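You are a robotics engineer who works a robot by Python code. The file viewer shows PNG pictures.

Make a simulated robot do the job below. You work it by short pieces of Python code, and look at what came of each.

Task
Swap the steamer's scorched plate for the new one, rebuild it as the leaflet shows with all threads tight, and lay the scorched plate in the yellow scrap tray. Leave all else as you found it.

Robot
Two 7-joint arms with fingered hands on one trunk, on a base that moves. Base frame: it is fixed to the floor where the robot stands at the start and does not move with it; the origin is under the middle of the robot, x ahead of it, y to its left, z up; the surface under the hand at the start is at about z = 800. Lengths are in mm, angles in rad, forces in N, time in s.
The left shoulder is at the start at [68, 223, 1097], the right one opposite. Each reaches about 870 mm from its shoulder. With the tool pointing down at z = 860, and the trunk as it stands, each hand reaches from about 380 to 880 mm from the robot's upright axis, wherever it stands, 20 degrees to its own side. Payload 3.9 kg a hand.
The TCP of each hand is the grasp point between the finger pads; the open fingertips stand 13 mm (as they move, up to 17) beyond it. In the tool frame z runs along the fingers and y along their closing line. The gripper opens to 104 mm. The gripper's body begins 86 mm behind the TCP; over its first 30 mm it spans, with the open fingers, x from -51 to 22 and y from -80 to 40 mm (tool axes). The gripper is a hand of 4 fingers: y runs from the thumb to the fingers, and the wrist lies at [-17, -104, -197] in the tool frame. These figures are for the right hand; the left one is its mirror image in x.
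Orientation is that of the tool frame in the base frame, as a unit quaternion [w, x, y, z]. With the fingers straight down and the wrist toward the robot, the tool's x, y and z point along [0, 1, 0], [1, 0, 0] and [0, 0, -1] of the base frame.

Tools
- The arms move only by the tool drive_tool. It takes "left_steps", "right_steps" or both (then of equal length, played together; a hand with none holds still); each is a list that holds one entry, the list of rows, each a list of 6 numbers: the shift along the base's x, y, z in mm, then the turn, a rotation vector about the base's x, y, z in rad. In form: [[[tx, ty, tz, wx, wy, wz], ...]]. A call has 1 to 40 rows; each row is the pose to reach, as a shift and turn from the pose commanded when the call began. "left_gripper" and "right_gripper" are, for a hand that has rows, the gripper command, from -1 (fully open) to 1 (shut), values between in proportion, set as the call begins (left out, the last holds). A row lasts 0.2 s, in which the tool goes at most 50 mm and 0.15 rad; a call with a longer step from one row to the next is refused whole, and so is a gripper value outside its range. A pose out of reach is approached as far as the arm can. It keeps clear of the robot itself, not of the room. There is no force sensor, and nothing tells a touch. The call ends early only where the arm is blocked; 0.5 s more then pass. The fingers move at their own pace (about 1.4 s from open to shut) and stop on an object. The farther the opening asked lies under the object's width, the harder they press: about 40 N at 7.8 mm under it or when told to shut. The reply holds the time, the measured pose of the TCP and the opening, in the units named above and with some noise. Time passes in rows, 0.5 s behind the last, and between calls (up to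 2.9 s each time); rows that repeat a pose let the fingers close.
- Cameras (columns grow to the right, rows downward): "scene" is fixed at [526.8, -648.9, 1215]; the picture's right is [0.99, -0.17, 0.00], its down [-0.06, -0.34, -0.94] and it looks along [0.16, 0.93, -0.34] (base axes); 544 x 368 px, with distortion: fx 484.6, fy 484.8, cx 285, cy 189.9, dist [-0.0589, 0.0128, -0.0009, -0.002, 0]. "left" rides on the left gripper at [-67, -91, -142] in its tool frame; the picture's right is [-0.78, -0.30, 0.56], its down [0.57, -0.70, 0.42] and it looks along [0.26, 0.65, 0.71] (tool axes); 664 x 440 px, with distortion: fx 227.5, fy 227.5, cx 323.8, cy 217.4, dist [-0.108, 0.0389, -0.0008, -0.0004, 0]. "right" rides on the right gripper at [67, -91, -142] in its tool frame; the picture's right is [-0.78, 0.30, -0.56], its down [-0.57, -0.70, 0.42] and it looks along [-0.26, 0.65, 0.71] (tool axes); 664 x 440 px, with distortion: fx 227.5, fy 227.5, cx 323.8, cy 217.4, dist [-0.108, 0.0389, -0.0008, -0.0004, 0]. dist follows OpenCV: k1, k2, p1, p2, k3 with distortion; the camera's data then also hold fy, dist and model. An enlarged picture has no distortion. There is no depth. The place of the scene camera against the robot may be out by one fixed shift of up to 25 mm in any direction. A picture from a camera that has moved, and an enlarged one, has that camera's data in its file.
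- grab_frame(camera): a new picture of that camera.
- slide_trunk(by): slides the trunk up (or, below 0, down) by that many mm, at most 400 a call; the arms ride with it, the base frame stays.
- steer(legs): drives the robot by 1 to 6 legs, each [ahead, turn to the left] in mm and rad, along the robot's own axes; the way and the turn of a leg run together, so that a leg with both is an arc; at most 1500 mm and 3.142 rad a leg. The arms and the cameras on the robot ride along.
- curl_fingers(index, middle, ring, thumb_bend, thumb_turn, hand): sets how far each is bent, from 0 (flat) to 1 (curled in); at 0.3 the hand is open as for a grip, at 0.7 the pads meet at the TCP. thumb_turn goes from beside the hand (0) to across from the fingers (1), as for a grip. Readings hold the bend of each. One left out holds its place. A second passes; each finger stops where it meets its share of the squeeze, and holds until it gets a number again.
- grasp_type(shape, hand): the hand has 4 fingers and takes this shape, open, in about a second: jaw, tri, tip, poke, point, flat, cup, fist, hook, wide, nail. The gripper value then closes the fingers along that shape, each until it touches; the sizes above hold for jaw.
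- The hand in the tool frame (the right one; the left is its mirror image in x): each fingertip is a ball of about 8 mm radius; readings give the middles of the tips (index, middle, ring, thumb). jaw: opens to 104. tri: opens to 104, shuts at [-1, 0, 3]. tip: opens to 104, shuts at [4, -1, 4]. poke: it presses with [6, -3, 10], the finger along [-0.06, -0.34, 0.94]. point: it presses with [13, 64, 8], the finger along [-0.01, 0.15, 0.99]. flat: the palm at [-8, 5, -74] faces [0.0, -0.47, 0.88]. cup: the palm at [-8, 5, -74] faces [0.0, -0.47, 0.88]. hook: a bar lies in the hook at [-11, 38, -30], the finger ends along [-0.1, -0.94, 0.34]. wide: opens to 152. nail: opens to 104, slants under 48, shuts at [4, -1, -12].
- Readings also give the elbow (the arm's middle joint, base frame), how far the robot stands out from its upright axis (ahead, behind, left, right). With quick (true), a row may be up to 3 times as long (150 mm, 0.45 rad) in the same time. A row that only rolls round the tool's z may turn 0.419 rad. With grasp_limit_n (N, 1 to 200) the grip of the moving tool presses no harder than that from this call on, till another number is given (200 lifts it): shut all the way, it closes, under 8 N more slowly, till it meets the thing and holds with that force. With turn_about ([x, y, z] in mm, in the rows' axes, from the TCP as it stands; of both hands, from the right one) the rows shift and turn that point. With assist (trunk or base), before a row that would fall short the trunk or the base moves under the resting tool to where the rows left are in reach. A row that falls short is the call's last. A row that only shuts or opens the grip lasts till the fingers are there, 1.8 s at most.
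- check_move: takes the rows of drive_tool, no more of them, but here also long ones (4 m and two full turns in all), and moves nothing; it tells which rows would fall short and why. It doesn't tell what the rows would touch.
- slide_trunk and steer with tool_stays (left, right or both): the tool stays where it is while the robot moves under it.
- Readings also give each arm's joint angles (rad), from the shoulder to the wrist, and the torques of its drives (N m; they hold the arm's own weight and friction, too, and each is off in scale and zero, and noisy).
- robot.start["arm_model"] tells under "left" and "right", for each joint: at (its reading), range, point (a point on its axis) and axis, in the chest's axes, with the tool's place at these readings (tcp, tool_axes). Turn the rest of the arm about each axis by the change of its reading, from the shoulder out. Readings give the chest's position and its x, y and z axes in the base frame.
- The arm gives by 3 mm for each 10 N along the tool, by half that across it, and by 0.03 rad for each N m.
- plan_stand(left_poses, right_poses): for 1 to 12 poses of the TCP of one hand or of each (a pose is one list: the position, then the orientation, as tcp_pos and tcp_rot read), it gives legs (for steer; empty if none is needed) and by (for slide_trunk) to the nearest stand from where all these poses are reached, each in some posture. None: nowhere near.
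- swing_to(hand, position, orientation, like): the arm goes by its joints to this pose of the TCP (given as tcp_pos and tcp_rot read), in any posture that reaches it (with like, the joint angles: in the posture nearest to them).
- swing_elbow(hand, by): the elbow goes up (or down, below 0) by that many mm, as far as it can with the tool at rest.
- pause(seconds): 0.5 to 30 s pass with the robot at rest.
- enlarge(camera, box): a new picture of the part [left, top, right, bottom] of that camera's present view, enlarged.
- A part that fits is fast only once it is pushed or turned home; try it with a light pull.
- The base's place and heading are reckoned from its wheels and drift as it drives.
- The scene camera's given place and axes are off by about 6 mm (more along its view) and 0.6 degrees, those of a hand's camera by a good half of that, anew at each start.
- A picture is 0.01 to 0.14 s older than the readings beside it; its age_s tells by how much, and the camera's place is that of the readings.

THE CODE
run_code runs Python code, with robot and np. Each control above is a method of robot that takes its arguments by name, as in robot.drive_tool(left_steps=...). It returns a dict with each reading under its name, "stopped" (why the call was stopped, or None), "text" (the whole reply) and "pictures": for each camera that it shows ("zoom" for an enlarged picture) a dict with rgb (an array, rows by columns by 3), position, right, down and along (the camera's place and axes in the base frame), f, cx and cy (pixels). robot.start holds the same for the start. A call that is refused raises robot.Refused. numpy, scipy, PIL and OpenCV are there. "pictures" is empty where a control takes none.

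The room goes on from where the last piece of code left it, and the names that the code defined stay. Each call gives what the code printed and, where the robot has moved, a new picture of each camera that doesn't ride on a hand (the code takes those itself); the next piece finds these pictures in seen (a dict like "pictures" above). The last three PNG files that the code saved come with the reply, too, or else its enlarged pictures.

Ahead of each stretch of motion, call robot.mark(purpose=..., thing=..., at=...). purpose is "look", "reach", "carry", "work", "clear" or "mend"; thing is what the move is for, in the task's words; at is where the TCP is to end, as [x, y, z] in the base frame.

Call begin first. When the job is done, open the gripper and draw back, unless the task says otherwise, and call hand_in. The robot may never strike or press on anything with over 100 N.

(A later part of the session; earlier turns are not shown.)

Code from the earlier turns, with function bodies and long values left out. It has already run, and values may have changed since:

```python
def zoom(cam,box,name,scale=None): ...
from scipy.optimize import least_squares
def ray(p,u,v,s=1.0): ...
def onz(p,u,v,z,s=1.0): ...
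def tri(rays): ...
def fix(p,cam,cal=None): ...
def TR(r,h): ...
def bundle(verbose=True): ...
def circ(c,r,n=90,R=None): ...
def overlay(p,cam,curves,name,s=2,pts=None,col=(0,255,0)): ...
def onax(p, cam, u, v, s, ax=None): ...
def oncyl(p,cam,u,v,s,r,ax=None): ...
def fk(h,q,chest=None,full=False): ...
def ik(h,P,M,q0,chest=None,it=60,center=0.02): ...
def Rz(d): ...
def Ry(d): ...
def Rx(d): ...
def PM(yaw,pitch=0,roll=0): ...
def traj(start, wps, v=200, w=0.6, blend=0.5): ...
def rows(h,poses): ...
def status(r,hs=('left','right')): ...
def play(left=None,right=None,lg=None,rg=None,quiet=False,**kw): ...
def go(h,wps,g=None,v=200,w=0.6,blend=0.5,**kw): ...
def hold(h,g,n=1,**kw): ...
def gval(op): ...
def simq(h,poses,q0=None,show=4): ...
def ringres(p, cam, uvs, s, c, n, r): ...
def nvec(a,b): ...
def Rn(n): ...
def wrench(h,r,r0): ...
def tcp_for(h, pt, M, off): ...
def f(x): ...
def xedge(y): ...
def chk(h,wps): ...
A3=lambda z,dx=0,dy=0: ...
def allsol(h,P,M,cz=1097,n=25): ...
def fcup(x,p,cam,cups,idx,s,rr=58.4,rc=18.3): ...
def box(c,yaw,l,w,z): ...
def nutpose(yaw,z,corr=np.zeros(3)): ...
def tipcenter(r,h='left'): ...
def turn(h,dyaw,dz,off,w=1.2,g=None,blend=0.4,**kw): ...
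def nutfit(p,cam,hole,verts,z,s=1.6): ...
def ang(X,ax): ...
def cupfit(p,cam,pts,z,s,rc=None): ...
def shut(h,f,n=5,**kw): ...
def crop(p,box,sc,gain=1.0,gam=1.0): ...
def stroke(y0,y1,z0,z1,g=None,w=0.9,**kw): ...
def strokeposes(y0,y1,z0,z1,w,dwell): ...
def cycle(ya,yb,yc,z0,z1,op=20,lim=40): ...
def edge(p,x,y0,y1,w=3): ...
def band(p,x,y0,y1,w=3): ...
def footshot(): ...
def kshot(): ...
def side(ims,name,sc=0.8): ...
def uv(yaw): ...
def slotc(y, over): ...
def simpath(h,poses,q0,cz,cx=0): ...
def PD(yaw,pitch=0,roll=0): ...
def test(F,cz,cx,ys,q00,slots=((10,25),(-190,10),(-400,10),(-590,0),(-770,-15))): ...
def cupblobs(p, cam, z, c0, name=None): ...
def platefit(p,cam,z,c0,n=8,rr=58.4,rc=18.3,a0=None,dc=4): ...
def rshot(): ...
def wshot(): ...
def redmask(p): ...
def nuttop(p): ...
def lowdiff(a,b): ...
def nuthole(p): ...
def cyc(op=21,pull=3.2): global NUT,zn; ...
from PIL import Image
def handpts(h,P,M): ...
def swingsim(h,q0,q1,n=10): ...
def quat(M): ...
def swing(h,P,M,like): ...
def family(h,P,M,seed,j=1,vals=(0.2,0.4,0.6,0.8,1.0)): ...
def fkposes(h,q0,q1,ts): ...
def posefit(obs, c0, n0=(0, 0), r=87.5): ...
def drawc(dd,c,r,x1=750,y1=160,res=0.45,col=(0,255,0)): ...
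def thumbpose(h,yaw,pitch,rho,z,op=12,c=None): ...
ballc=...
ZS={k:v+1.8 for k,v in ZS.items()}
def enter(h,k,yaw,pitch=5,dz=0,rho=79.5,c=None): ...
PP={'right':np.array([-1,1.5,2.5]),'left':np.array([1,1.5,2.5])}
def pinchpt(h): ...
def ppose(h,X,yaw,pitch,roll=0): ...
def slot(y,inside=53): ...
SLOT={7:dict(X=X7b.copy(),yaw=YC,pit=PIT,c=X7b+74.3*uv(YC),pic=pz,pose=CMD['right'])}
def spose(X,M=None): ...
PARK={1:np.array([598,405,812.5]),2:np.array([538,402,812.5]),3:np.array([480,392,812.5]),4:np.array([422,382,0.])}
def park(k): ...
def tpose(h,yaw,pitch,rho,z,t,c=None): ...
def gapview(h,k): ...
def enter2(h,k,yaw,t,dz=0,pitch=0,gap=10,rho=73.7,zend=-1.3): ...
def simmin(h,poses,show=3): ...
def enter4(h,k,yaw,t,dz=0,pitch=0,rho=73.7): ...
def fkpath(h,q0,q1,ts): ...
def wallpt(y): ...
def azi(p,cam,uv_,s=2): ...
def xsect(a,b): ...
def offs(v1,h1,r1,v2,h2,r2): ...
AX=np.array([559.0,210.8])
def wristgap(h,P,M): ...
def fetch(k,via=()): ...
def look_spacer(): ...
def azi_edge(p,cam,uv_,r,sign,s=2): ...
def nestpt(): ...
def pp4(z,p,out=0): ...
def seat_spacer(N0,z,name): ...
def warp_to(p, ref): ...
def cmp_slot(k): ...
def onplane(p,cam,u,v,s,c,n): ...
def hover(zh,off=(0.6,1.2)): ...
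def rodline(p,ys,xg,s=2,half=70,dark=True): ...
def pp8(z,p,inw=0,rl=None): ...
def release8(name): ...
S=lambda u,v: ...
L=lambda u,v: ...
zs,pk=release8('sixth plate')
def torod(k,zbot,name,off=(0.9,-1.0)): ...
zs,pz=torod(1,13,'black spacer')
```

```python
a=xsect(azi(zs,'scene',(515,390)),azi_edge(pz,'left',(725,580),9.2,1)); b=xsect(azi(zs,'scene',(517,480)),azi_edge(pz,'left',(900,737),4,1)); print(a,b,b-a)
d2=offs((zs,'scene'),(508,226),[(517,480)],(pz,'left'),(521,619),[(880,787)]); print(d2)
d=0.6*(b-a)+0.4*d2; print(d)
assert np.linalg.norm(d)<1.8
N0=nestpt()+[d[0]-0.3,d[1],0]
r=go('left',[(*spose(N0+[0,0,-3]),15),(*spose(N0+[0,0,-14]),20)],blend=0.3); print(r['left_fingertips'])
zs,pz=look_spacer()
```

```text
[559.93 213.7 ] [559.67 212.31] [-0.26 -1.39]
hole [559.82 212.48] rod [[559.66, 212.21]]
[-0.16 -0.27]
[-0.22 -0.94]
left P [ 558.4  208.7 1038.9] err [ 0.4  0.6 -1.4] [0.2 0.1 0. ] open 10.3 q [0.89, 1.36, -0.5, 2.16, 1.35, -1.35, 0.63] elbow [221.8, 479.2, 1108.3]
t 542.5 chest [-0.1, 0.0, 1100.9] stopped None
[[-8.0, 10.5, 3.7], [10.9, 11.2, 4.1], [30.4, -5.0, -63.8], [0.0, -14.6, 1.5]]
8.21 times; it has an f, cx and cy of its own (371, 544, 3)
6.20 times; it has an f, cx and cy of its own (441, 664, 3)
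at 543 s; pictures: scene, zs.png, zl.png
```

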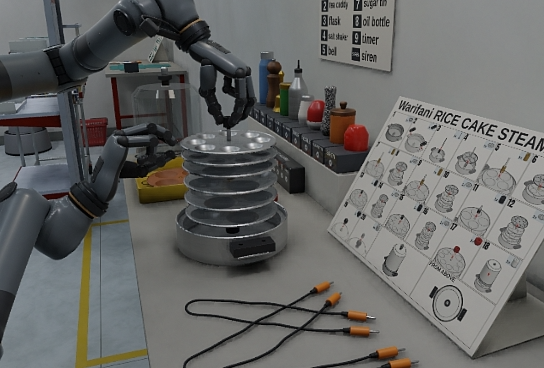

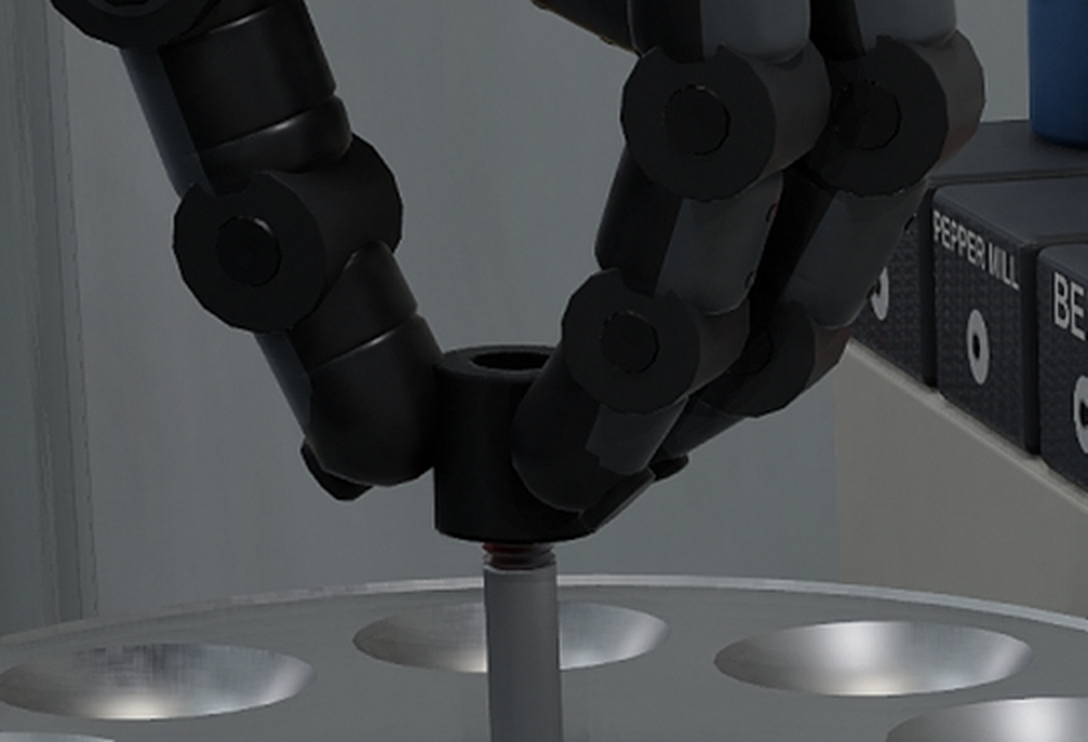

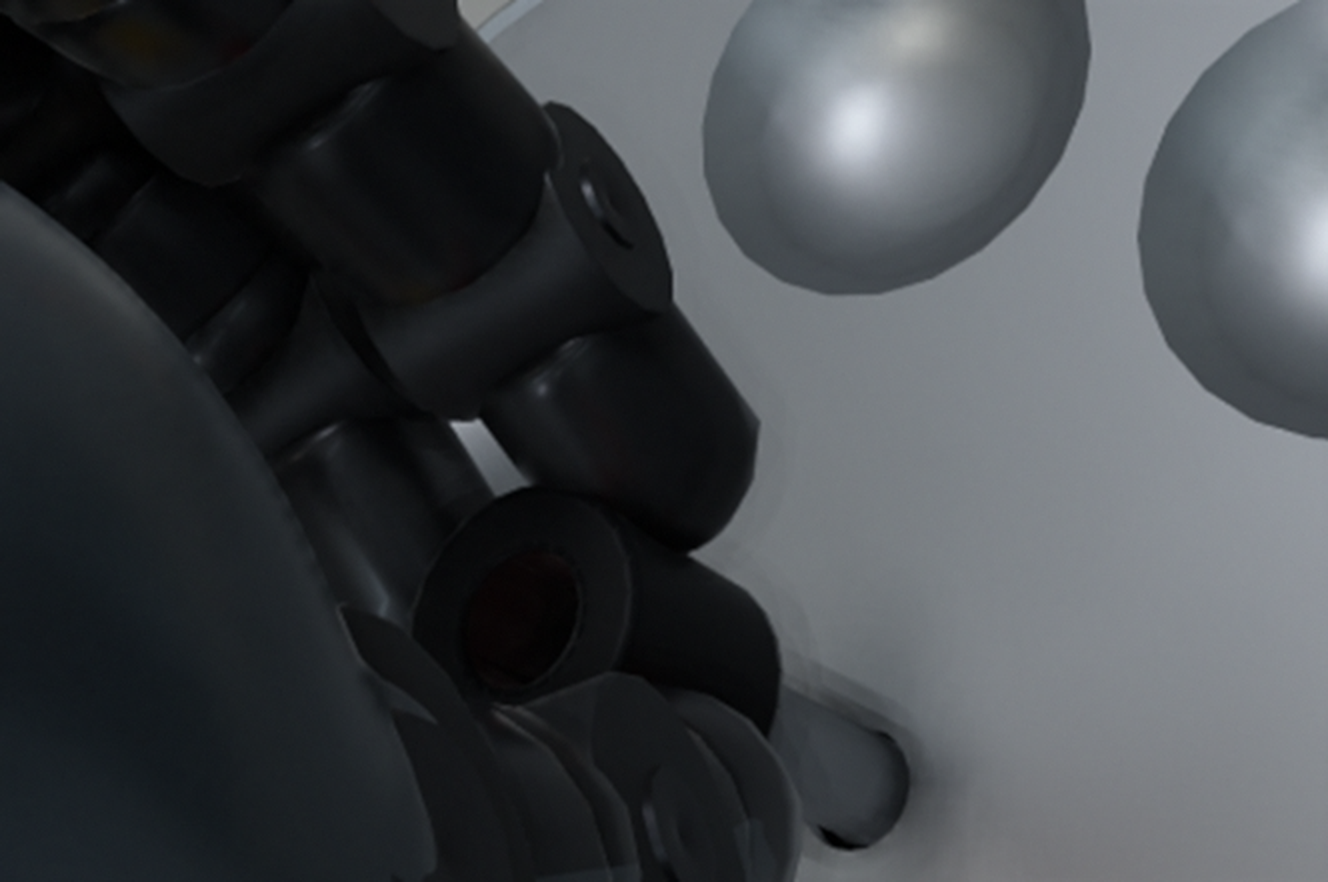

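```python
zs,pk=seat_spacer(N0,1011.3,'black spacer')
ZS_ref=zoom('scene',[190,85,290,160],'zs2.png',2); PK_ref=zoom('left',[450,115,530,175],'zl.png',1.5)
print(platefit(pk,'left',ZS[6],AX+[0.7,2.2]))
```

```text
left P [ 558.2  209.5 1015.3] err [ 0.2  1.4 -0.3] [0.2 0.1 0. ] open 10.3 q [0.84, 1.36, -0.51, 2.18, 1.31, -1.31, 0.64] elbow [217.0, 481.9, 1100.9]
t 544.0 chest [-0.1, 0.0, 1100.9] stopped None
left P [ 584.9  375.5 1091.6] err [-0.1  0.5  1.6] [0.  0.2 0. ] open 27.6 q [0.81, 1.52, -0.31, 1.78, 1.63, -1.36, 0.14] elbow [175.6, 495.6, 1134.6]
t 547.4 chest [-0.1, 0.1, 1101.4] stopped None
3.70 times; it has an f, cx and cy of its own (371, 544, 3)
2.42 times; it has an f, cx and cy of its own (441, 664, 3)
4.93 times; it has an f, cx and cy of its own (371, 544, 3)
6.63 times; it has an f, cx and cy of its own (441, 664, 3)
(array([561.16, 211.02,  42.18]), np.float64(5.933620937162293))
at 547 s; pictures: scene, zs.png, zs2.png, zl.png
```

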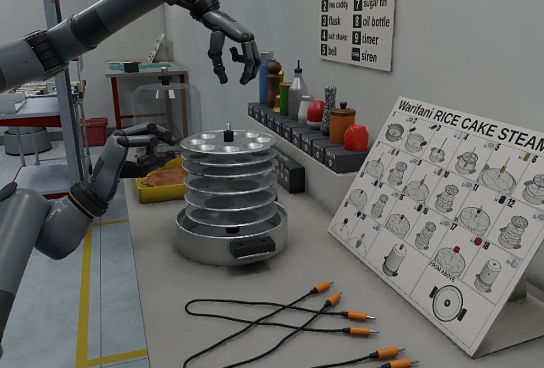

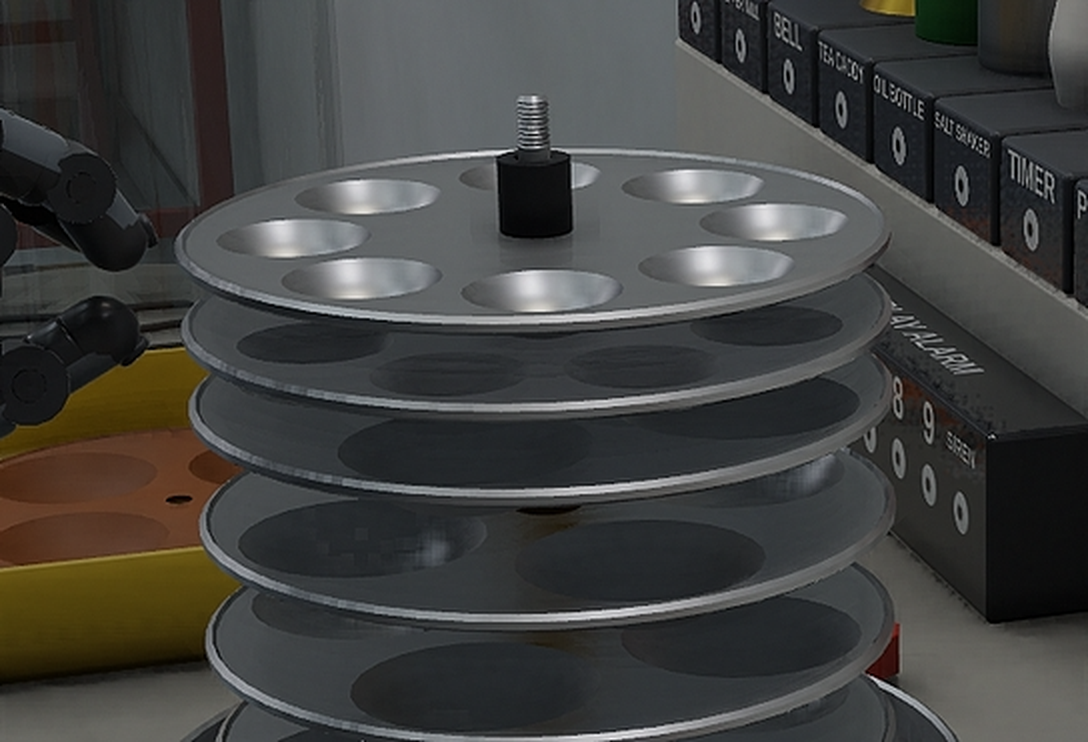

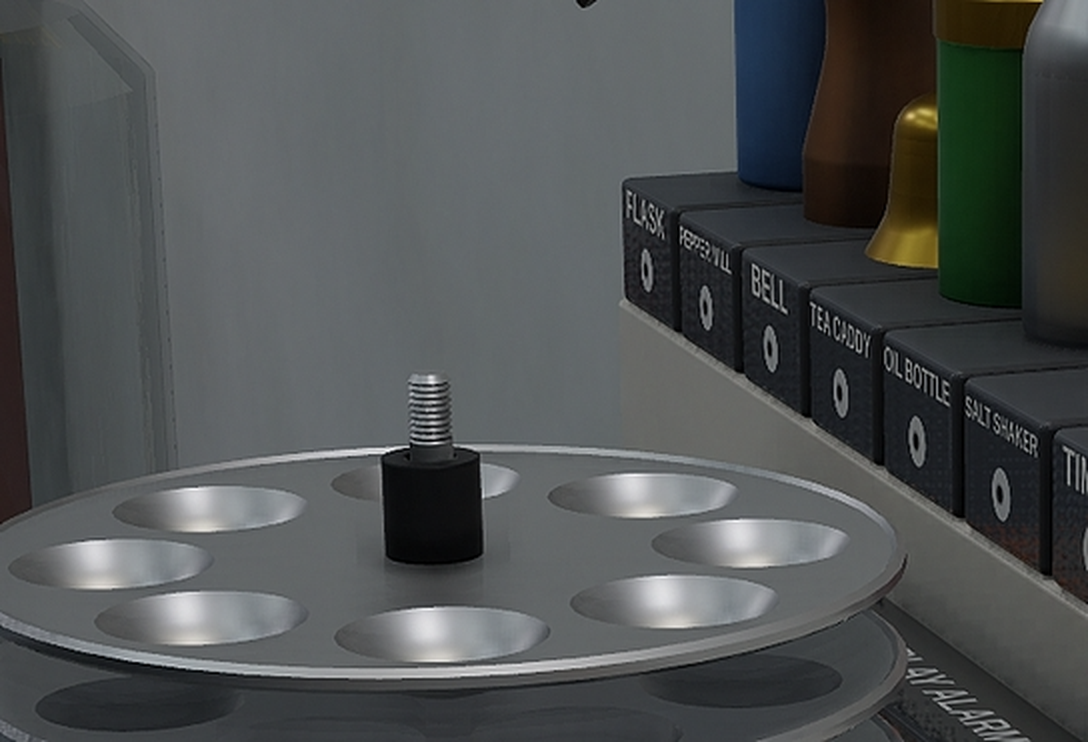

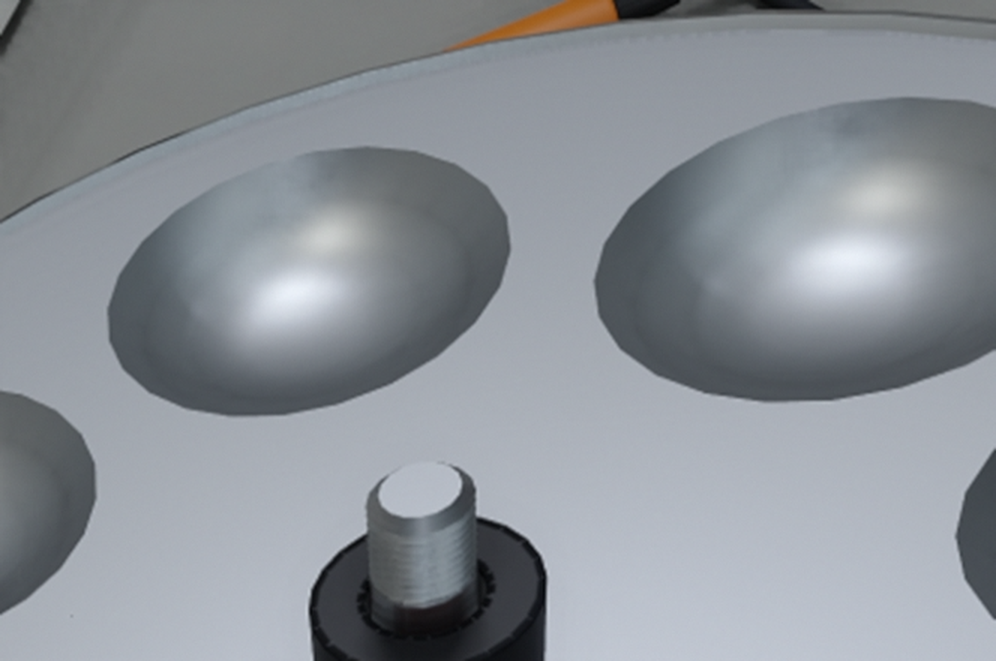

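```python
robot.mark(purpose='reach',thing='top plate',at=[*map(float,SLOT[7]['X'])])
w=[ppose('right',[430,130,990],17,4),ppose('right',[410,-190,885],7,10),ppose('right',SLOT[7]['X']-42*uv(3)+[0,0,14],3,12),(*SLOT[7]['pose'],70)]
print([round(wristgap('right',*x[:2])) for x in w]); assert chk('right',w)
r=go('right',w,g=gval(20),v=230)
p=cmp_slot(7)
pk=zoom('left',[594,0,664,60],'zl.png',1.5)
```

```text
[162, 208, 237, 227]
every row is in reach
right P [ 405.  -327.7  807.6] err [-0.8 -1.   0.3] [-0.1 -0.2 -0. ] open 21.6 q [-0.14, 1.07, -1.0, 1.76, 1.03, 1.78, -0.56] elbow [53.0, -464.9, 942.2]
t 550.9 chest [0.2, -0.7, 1103.6] stopped None
423.3 460.6 94.6 465.4 429.6 58.4 [-0.4 -0.1 -3.4]
6.67 times; it has an f, cx and cy of its own (441, 664, 3)
at 551 s; pictures: scene, a.png, zl.png
```

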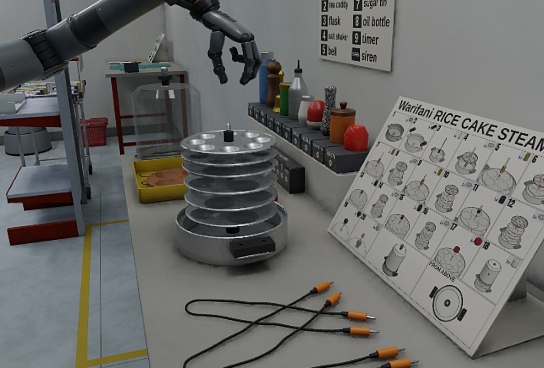

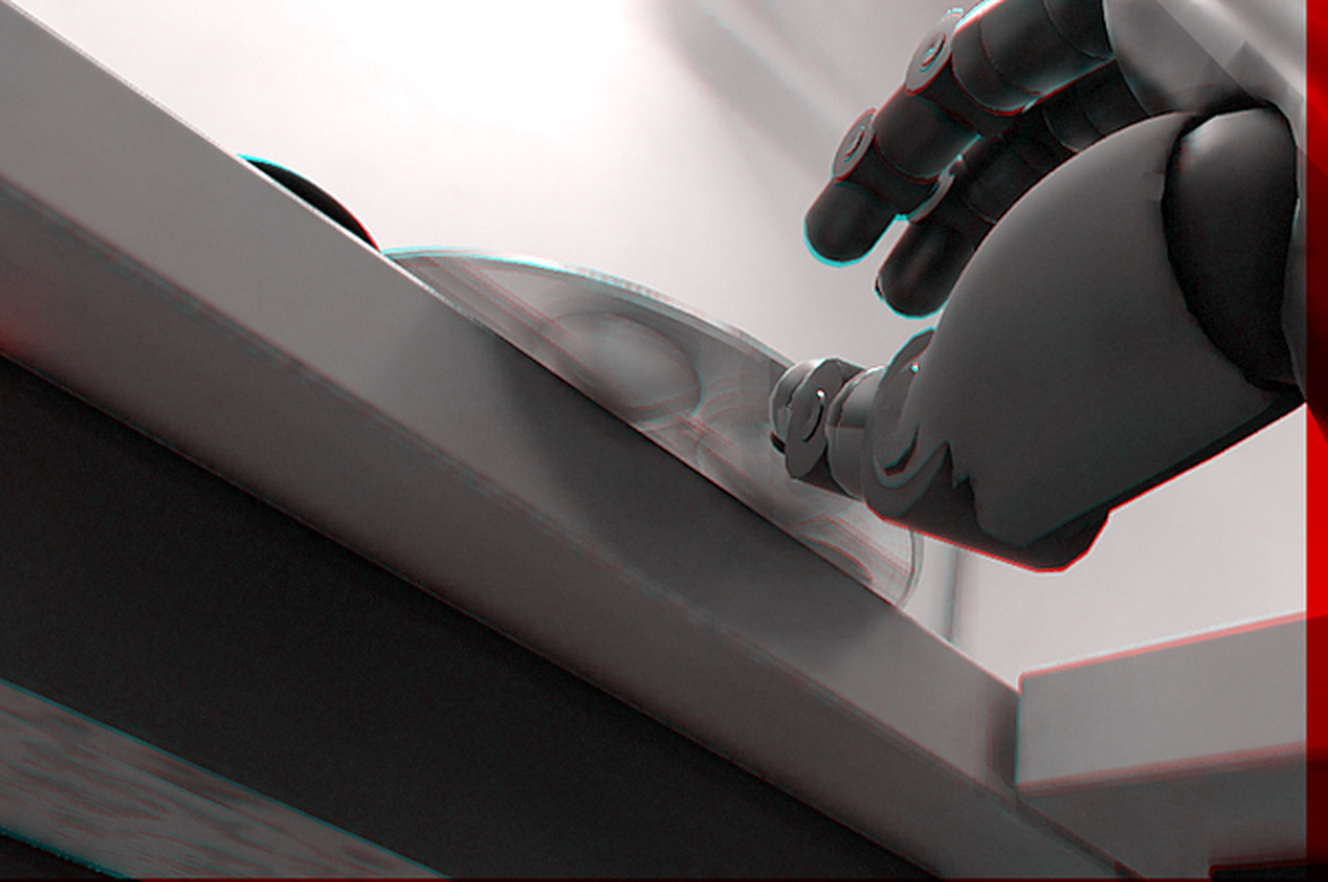

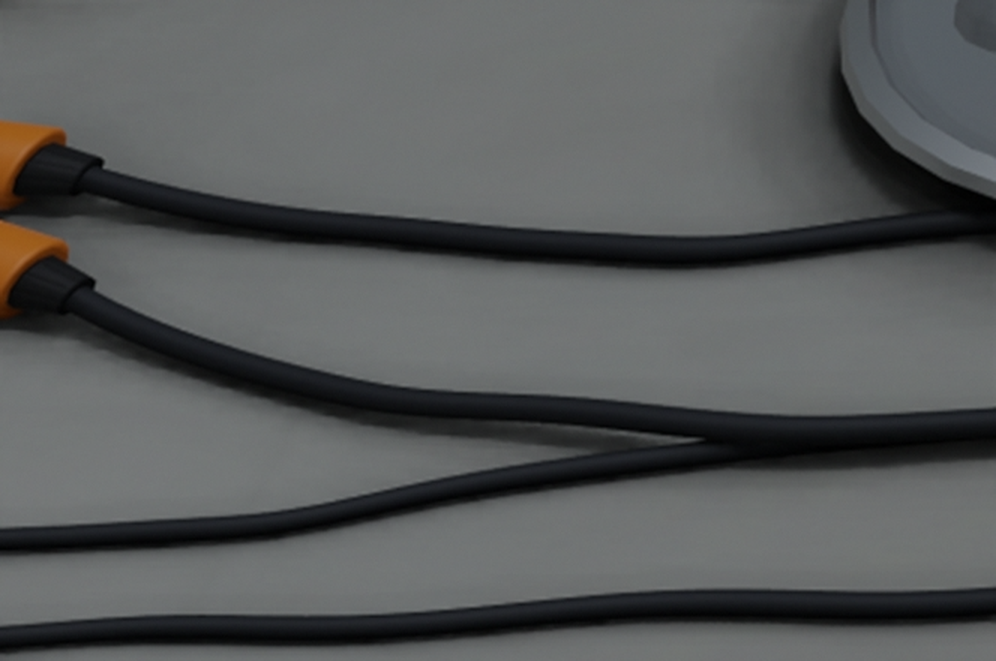

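```python
pz=zoom('right',[170,210,380,370],'zr.png',2)
pzb=dict(pz); pzb['rgb']=np.clip(pz['rgb'].astype(float)**0.7*8,0,255).astype(np.uint8)
C7=np.array([514.2,-320.,806.5]); X7=SLOT[7]['X'].copy()
overlay(pzb,'right',[circ(C7,86.5,360),ballc(pz,'right',X7+[0,0,-3],1.5)]+[circ(C7+58*uv(3+22.5+45*i)+[0,0,-1],18,60) for i in (2,3,4,5)],'zr.png',2)
```

```text
2.56 times; it has an f, cx and cy of its own (441, 664, 3)
at 551 s; pictures: zr.png
```

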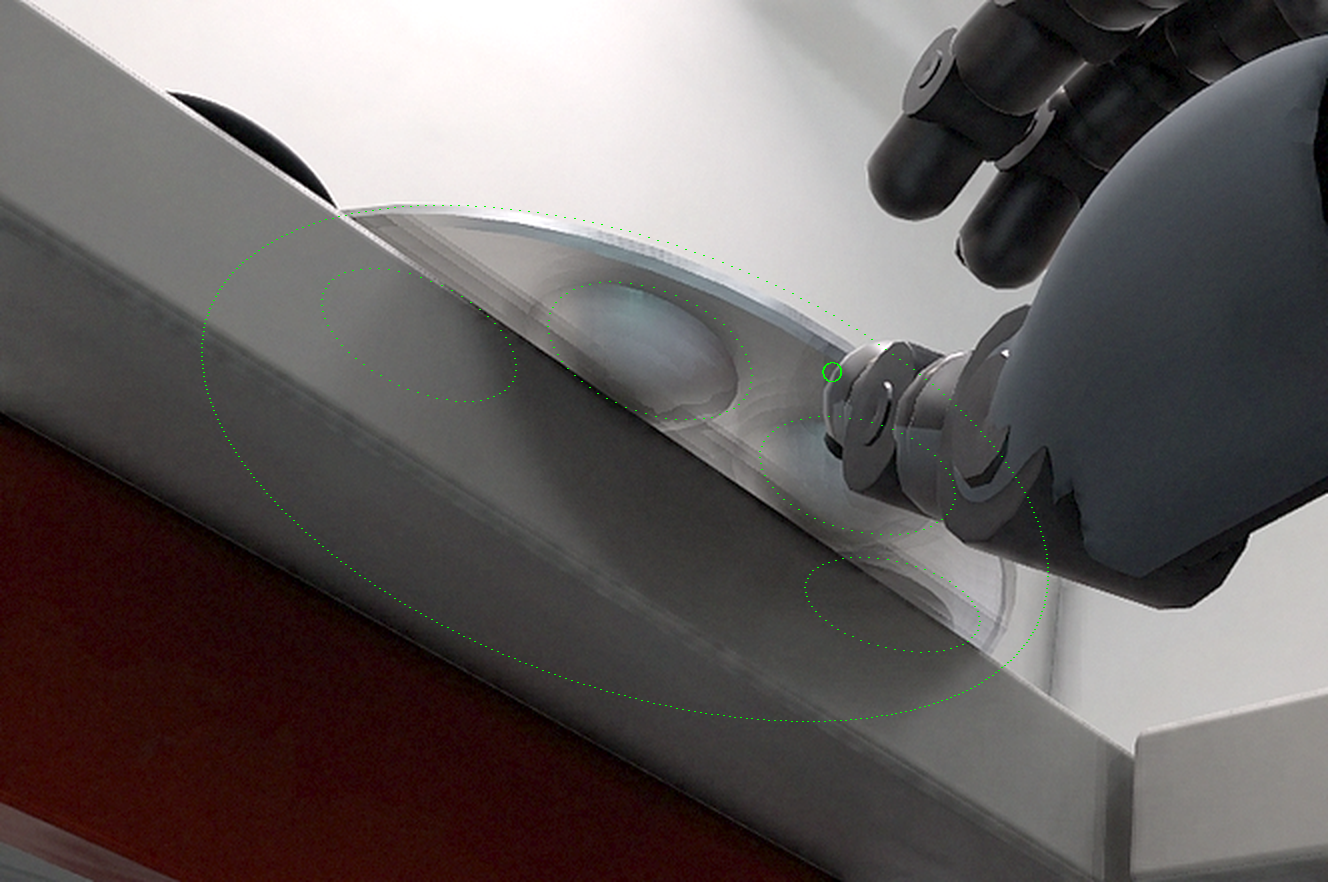

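```python
rim=np.array([(345,212),(420,205),(500,211),(600,228),(700,265),(780,305),(850,350),(1015,570),(1010,620),(993,652)],float)
for z in (805,807,809):
    o=least_squares(lambda x:ringres(pz,'right',rim,2,np.array([x[0],x[1],z]),np.array([0,0,1.]),86.7),C7[:2]); c=np.array([*o.x,z])
    q=onz(fix(pz,'right'),634,348,z-1.5,2)-c; print(z,c,np.sqrt(np.mean(o.fun**2)).round(2),np.linalg.norm(q[:2]).round(1),np.degrees(np.arctan2(q[1],q[0])).round(1))
```

```text
805 [ 516.93 -314.97  805.  ] 2.59 62.4 163.6
807 [ 519.   -316.23  807.  ] 2.35 61.7 162.7
809 [ 521.04 -317.48  809.  ] 3.19 61.0 161.9
at 551 s; pictures: none, as the robot has not moved
```

```python
X7=np.array([441.5,-323.3,807.]); Y7=5.5
r=go('right',[(*ppose('right',X7-18*uv(Y7),Y7,12),50),(*ppose('right',X7,Y7,12),50)],blend=0.3)
r=shut('right',40,4)
robot.mark(purpose='carry',thing='top plate',at=[485.,213.,1046.])
w=[(*ppose('right',X7+[0,0,14],Y7,18),30),(*ppose('right',X7+[0,5,50],Y7,19),80),ppose('right',[432,-170,900],4,19)]
assert chk('right',w)
r=go('right',w,v=160,blend=0.3); print(r['right_fingertips'])
pz=zoom('right',[140,170,420,400],'zr.png',1.5); zs=zoom('scene',[80,230,330,368],'zs.png',2)
```

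```text
right P [ 439.  -322.4  803.3] err [-0.3  0.1 -1.7] [ 0.1 -0.  -0.1] open 21.6 q [-0.07, 1.02, -0.99, 1.69, 1.05, 1.72, -0.5] elbow [65.8, -457.3, 930.7]
t 552.2 chest [0.4, -0.7, 1103.6] stopped None
shut right 2.4 [[8.1, 9.9, 3.2], [-10.3, 10.0, 3.1], [-30.1, -7.3, -61.4], [-0.8, -2.1, -0.1]] t 554.5
every row is in reach
right P [ 431.1 -169.6  897.2] err [ 1.  -0.5 -0.6] [ 0.3  0.1 -0.2] open 2.0 q [-0.08, 0.85, -0.98, 2.03, 0.86, 1.52, -0.89] elbow [64.7, -422.8, 893.0]
t 557.1 chest [-0.4, 0.7, 1103.8] stopped None
[[8.1, 9.9, 3.2], [-10.3, 10.0, 3.1], [-29.8, -4.9, -65.5], [-0.7, -1.5, -0.1]]
1.78 times; it has an f, cx and cy of its own (441, 664, 3)
2.14 times; it has an f, cx and cy of its own (371, 544, 3)
at 557 s; pictures: scene, zr.png, zs.png
```

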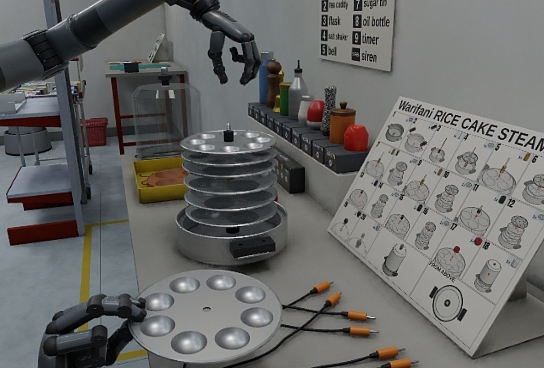

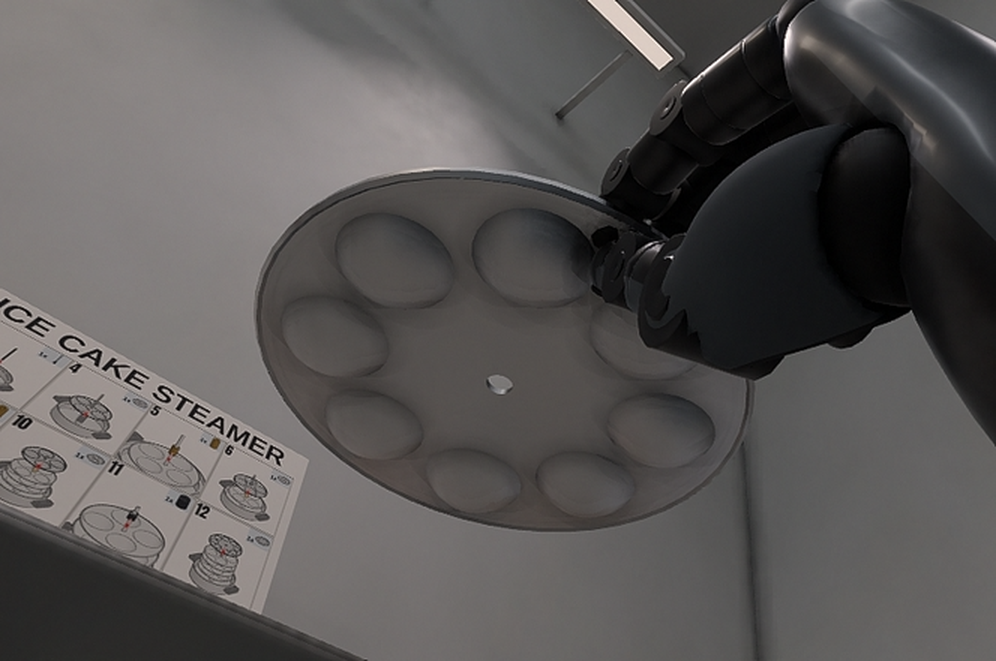

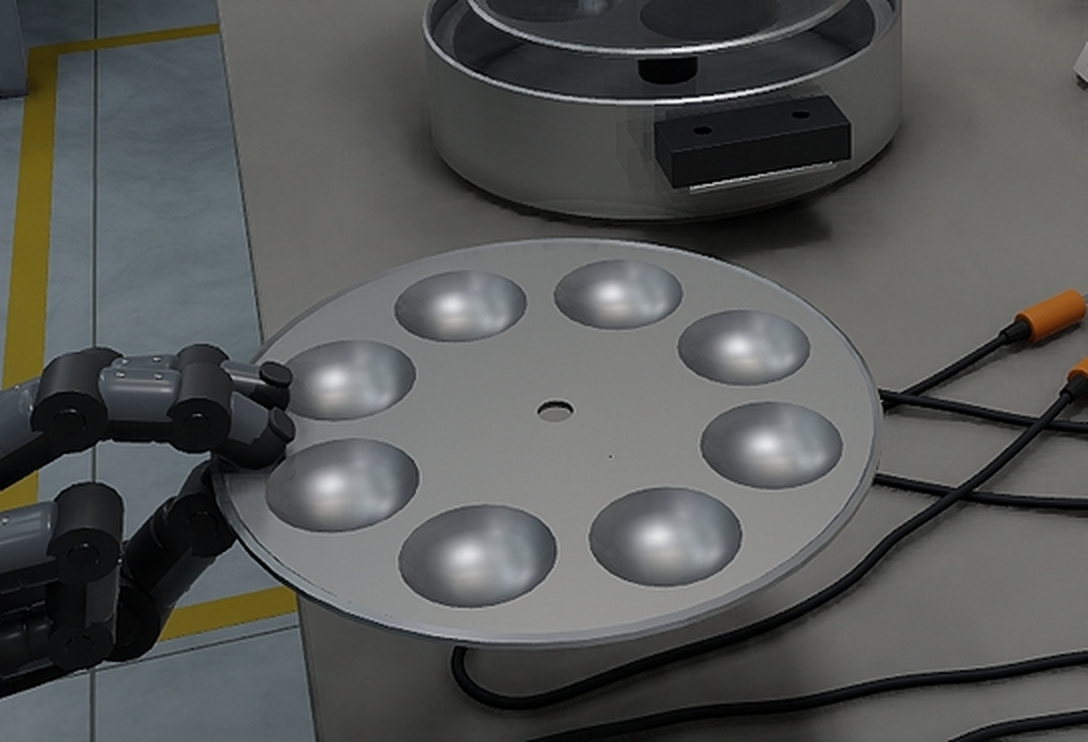

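```python
P,M=TR(r,'right'); Xp=P+M@PP['right']; yw=4
rim=[(300,214),(350,184),(440,167),(520,173),(580,190),(255,320),(280,393),(754,400),(735,456),(690,498),(620,524),(550,531),(272,250),(400,496)]
rim2=[(300,315),(400,266),(560,237),(700,253),(820,314),(882,425),(830,535),(700,615),(520,647),(350,612),(240,535)]
H,e=tri([ray(fix(zs,'scene'),555,411,2),ray(fix(pz,'right'),499.5,385,1.5)]); print(H,e,Rz(-yw)@(H-Xp))
for obs in ([(pz,'right',1.5,rim,np.array([499.5,385.]))],[(pz,'right',1.5,rim,np.array([499.5,385.])),(zs,'scene',2,rim2,np.array([555,411.]))]):
    c,n,e=posefit(obs,H,r=86.5); print(c,n,round(e,2),Rz(-yw)@(c-Xp),np.degrees(np.arcsin((Rz(-yw)@n)[:2])))
for uv_ in [(460,305),(618,293),(743,346),(772,445),(665,536),(478,555),(342,485)]:
    q=onplane(zs,'scene',*uv_,2,c,n)-onplane(zs,'scene',555,411,2,c,n); print(np.linalg.norm(q).round(1),(np.degrees(np.arctan2(q[1],q[0]))%45).round(1))
```

```text
[ 503.87 -165.28  895.71] [2.5, 2.5] [71.02  0.26 -3.71]
[ 506.83 -167.1   895.74] [ 0.06 -0.05  1.  ] 1.14 [73.84 -1.77 -3.68] [ 3.12 -3.11]
[ 504.45 -165.62  896.72] [ 0.05 -0.04  1.  ] 7.46 [71.58 -0.13 -2.71] [ 2.86 -2.77]
58.4 25.3
58.5 25.4
58.3 25.7
58.5 25.0
58.5 24.9
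58.6 25.3
58.6 25.8
at 557 s; pictures: none, as the robot has not moved
```

```python
HOLE=M.T@(Rz(yw)@np.array([72.2,-1.0,-3.0]))
YW,PT,RL=-1.3,21.5,-2.5
XN=hover(1043,(0.8,1.2)); print(XN)
w=[ppose('right',[450,-90,990],2,20,-1),ppose('right',[477,40,1066],0,21.5,-2.5),ppose('right',XN+[0,-25,16],YW,PT,RL),(*ppose('right',XN,YW,PT,RL),60)]
print([round(wristgap('right',*x[:2])) for x in w]); assert chk('right',w)
r=go('right',w,v=190); print(r['right_fingertips'])
zs=zoom('scene',[190,85,290,160],'zs.png',2); pk=zoom('left',[450,115,530,175],'zl.png',1.5); pk2=zoom('left',[400,70,620,240],'zl2.png',1)
```

```text
[ 487.62  215.51 1042.66]
[128, 121, 97, 81]
every row is in reach
right P [ 485.   215.4 1039.3] err [-0.9 -1.1 -1. ] [ 0.2 -0.1 -0.2] open 2.0 q [0.68, -0.12, -1.25, 1.46, 1.16, 1.42, -1.64] elbow [250.1, -139.7, 881.5]
t 560.8 chest [-0.6, 1.2, 1104.0] stopped None
[[8.1, 9.9, 3.2], [-10.5, 9.1, 2.7], [-29.8, -4.9, -65.5], [-0.4, -1.8, 1.0]]
4.93 times; it has an f, cx and cy of its own (371, 544, 3)
6.63 times; it has an f, cx and cy of its own (441, 664, 3)
2.40 times; it has an f, cx and cy of its own (441, 664, 3)
at 561 s; pictures: scene, zs.png, zl.png, zl2.png
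```

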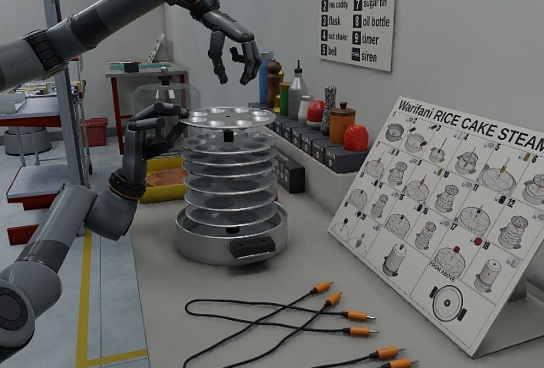

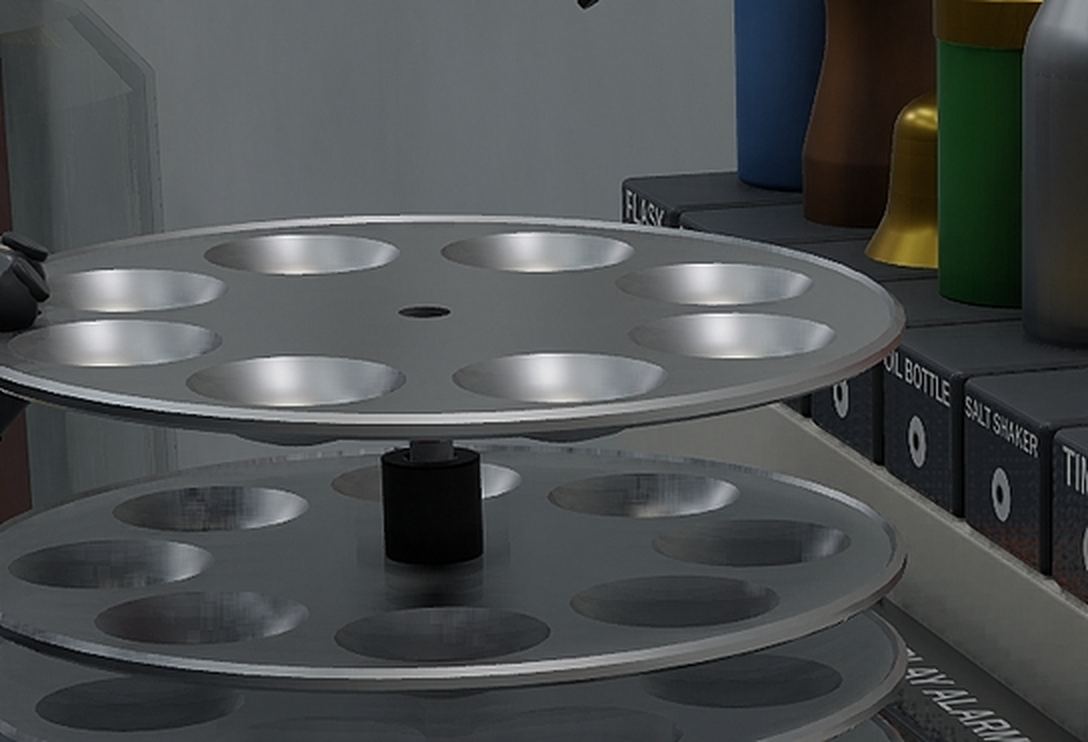

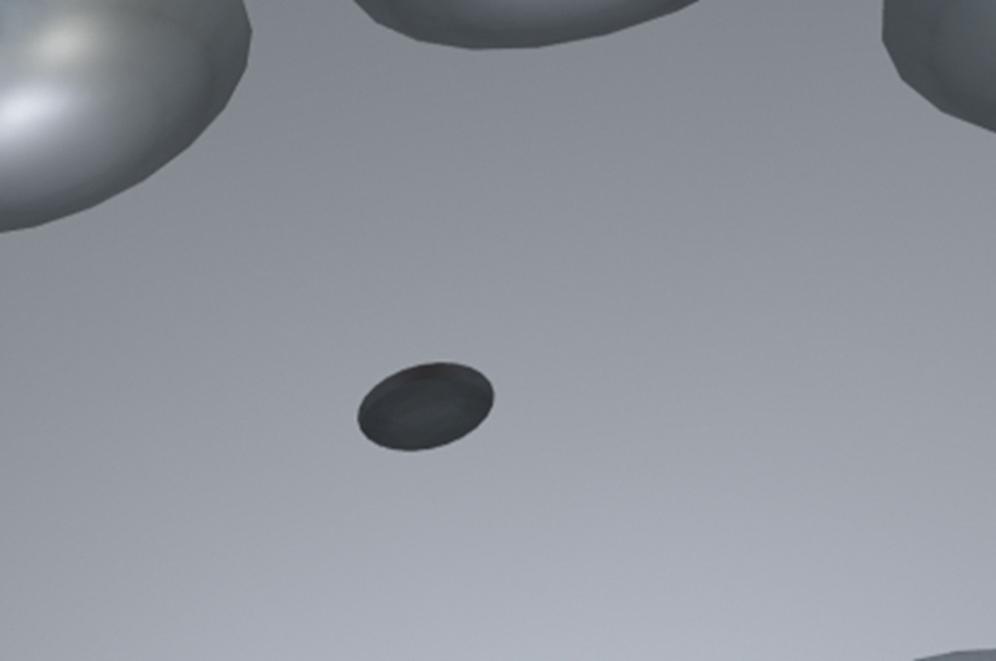

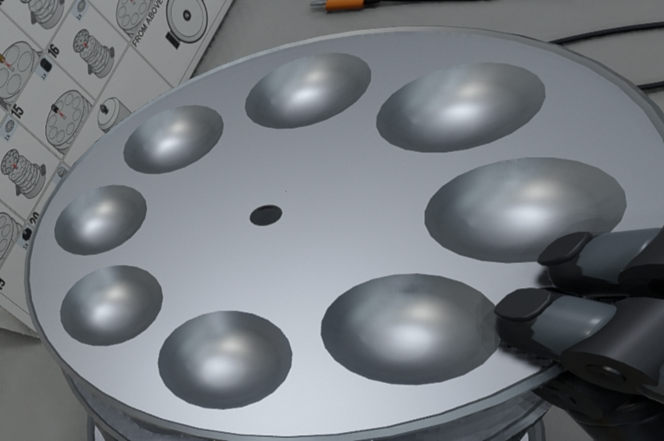

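```python
Rr,e2=tri([ray(fix(ZS_ref,'scene'),427.5,374.5,2),ray(fix(PK_ref,'left'),420,490,1.5)])
for cam in (pk,PK_ref):
    Hh,e=tri([ray(fix(zs,'scene'),424,312,2),ray(fix(cam,'left'),426,406.5,1.5)]); print(Hh,e,Rr,e2,Rr-Hh)
print(np.array(pk['position'])-np.array(PK_ref['position']))
print(platefit(pk2,'left',1043,AX+[0.7,2.2]))
pz=zoom('right',[235,280,315,360],'zr.png',1.5)
```

```text
[ 559.88  211.33 1043.37] [0.7, 0.7] [ 560.19  211.11 1032.16] [0.9, 0.9] [  0.31  -0.22 -11.22]
[ 559.81  210.78 1043.47] [0.7, 0.7] [ 560.19  211.11 1032.16] [0.9, 0.9] [  0.38   0.33 -11.31]
[ 0.6 -0.3  0. ]
(array([561.34, 210.79,  19.39]), np.float64(4.4755040203590655))
5.05 times; it has an f, cx and cy of its own (441, 664, 3)
at 561 s; pictures: zr.png
```

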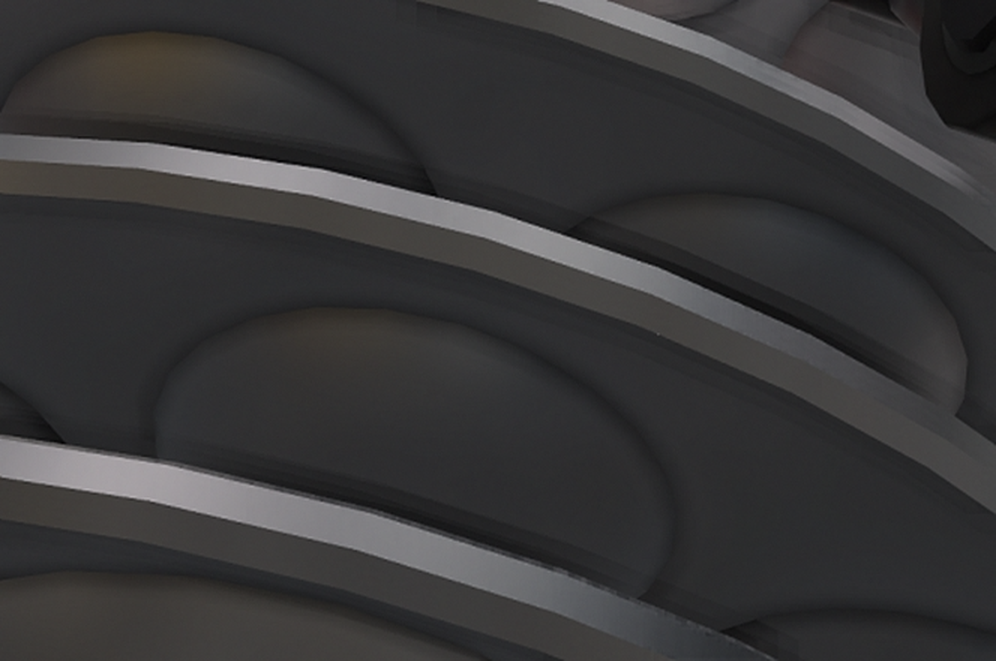

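```python
r=go('right',[(*pp8(1038.5,18.5,-0.1),20),(*pp8(1037,13.5,0.3),20)],w=0.15,blend=0.3)
zs=zoom('scene',[190,85,290,160],'zs.png',2); pk=zoom('left',[450,115,530,175],'zl.png',1.5)
```

```text
right P [ 485.3  215.1 1034.4] err [-0.6 -1.4 -0.5] [ 0.3 -0.2 -0. ] open 2.0 q [0.82, -0.05, -1.33, 1.58, 1.45, 1.52, -1.77] elbow [280.9, -150.3, 906.6]
t 562.7 chest [-0.6, 1.0, 1103.9] stopped None
4.93 times; it has an f, cx and cy of its own (371, 544, 3)
6.63 times; it has an f, cx and cy of its own (441, 664, 3)
at 563 s; pictures: scene, zs.png, zl.png
```

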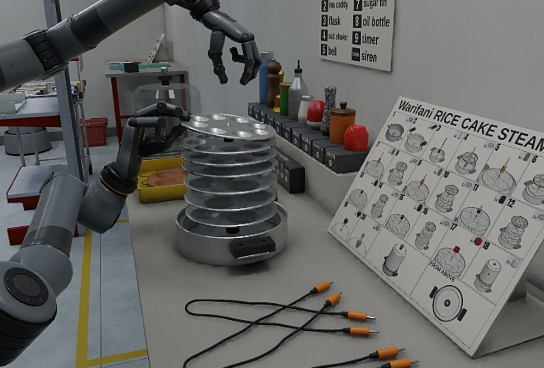

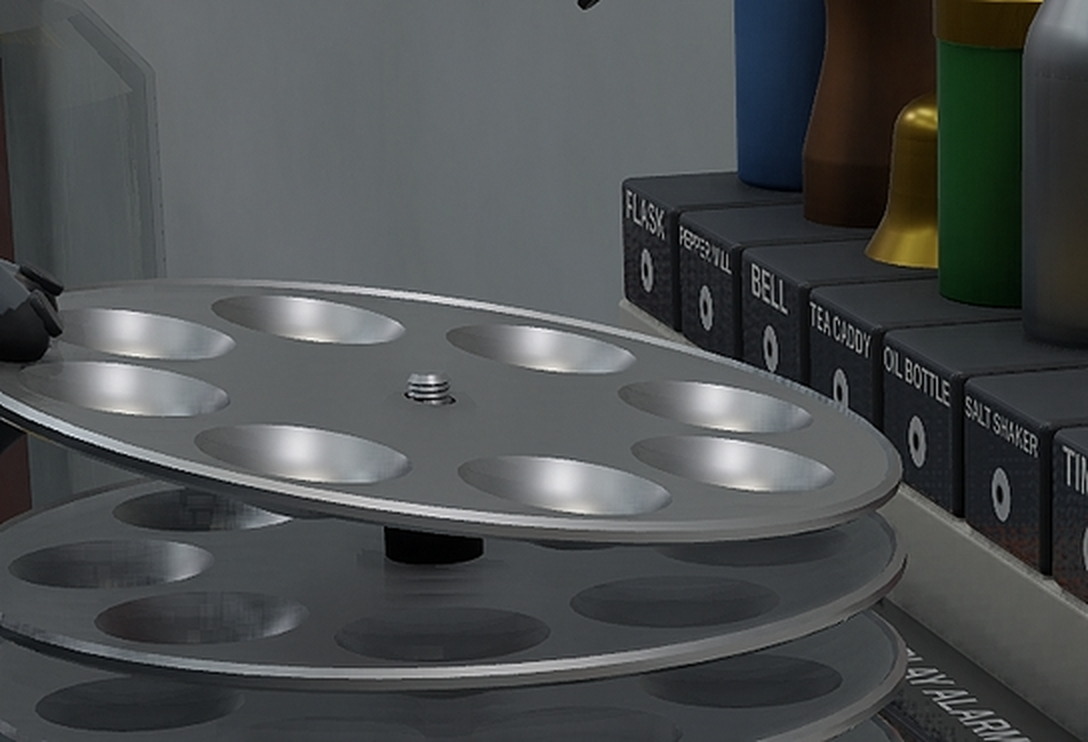

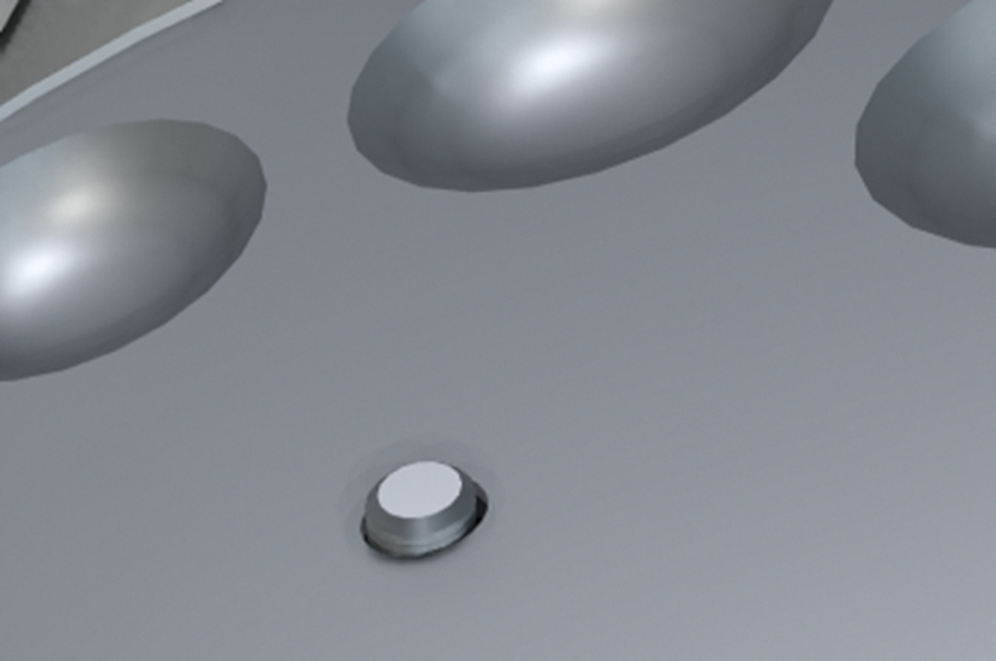

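```python
Z=ZS[7]
r=go('right',[(*pp8(Z+15.5,8,0.9,-2),20),(*pp8(Z+13,0,0.8,-1.5),25)],w=0.35,blend=0.3)
zs=zoom('scene',[160,90,300,190],'zs0.png',2)
zs,pk=release8('top plate')
print(platefit(pk,'left',ZS[7],AX+[0.7,2.2]))
```

```text
right P [ 485.4  215.7 1028.2] err [-0.5 -0.8 -1.9] [ 0.1 -0.2 -0.1] open 2.0 q [0.89, -0.03, -1.31, 1.71, 1.76, 1.6, -1.88] elbow [299.0, -150.8, 924.8]
t 564.8 chest [-1.1, 1.0, 1104.0] stopped None
3.69 times; it has an f, cx and cy of its own (371, 544, 3)
right P [ 450.3  218.1 1020.3] err [ 0.4  0.7 -1.1] [-0.1  0.2  0. ] open 7.7 q [0.98, -0.04, -1.42, 1.75, 1.81, 1.78, -1.89] elbow [308.4, -140.7, 938.8]
t 567.6 chest [-0.8, 1.0, 1103.9] stopped None
3.70 times; it has an f, cx and cy of its own (371, 544, 3)
2.41 times; it has an f, cx and cy of its own (441, 664, 3)
(array([561.52, 211.56,  19.42]), np.float64(5.888569843487528))
at 568 s; pictures: scene, zs0.png, zs.png, zl.png
```

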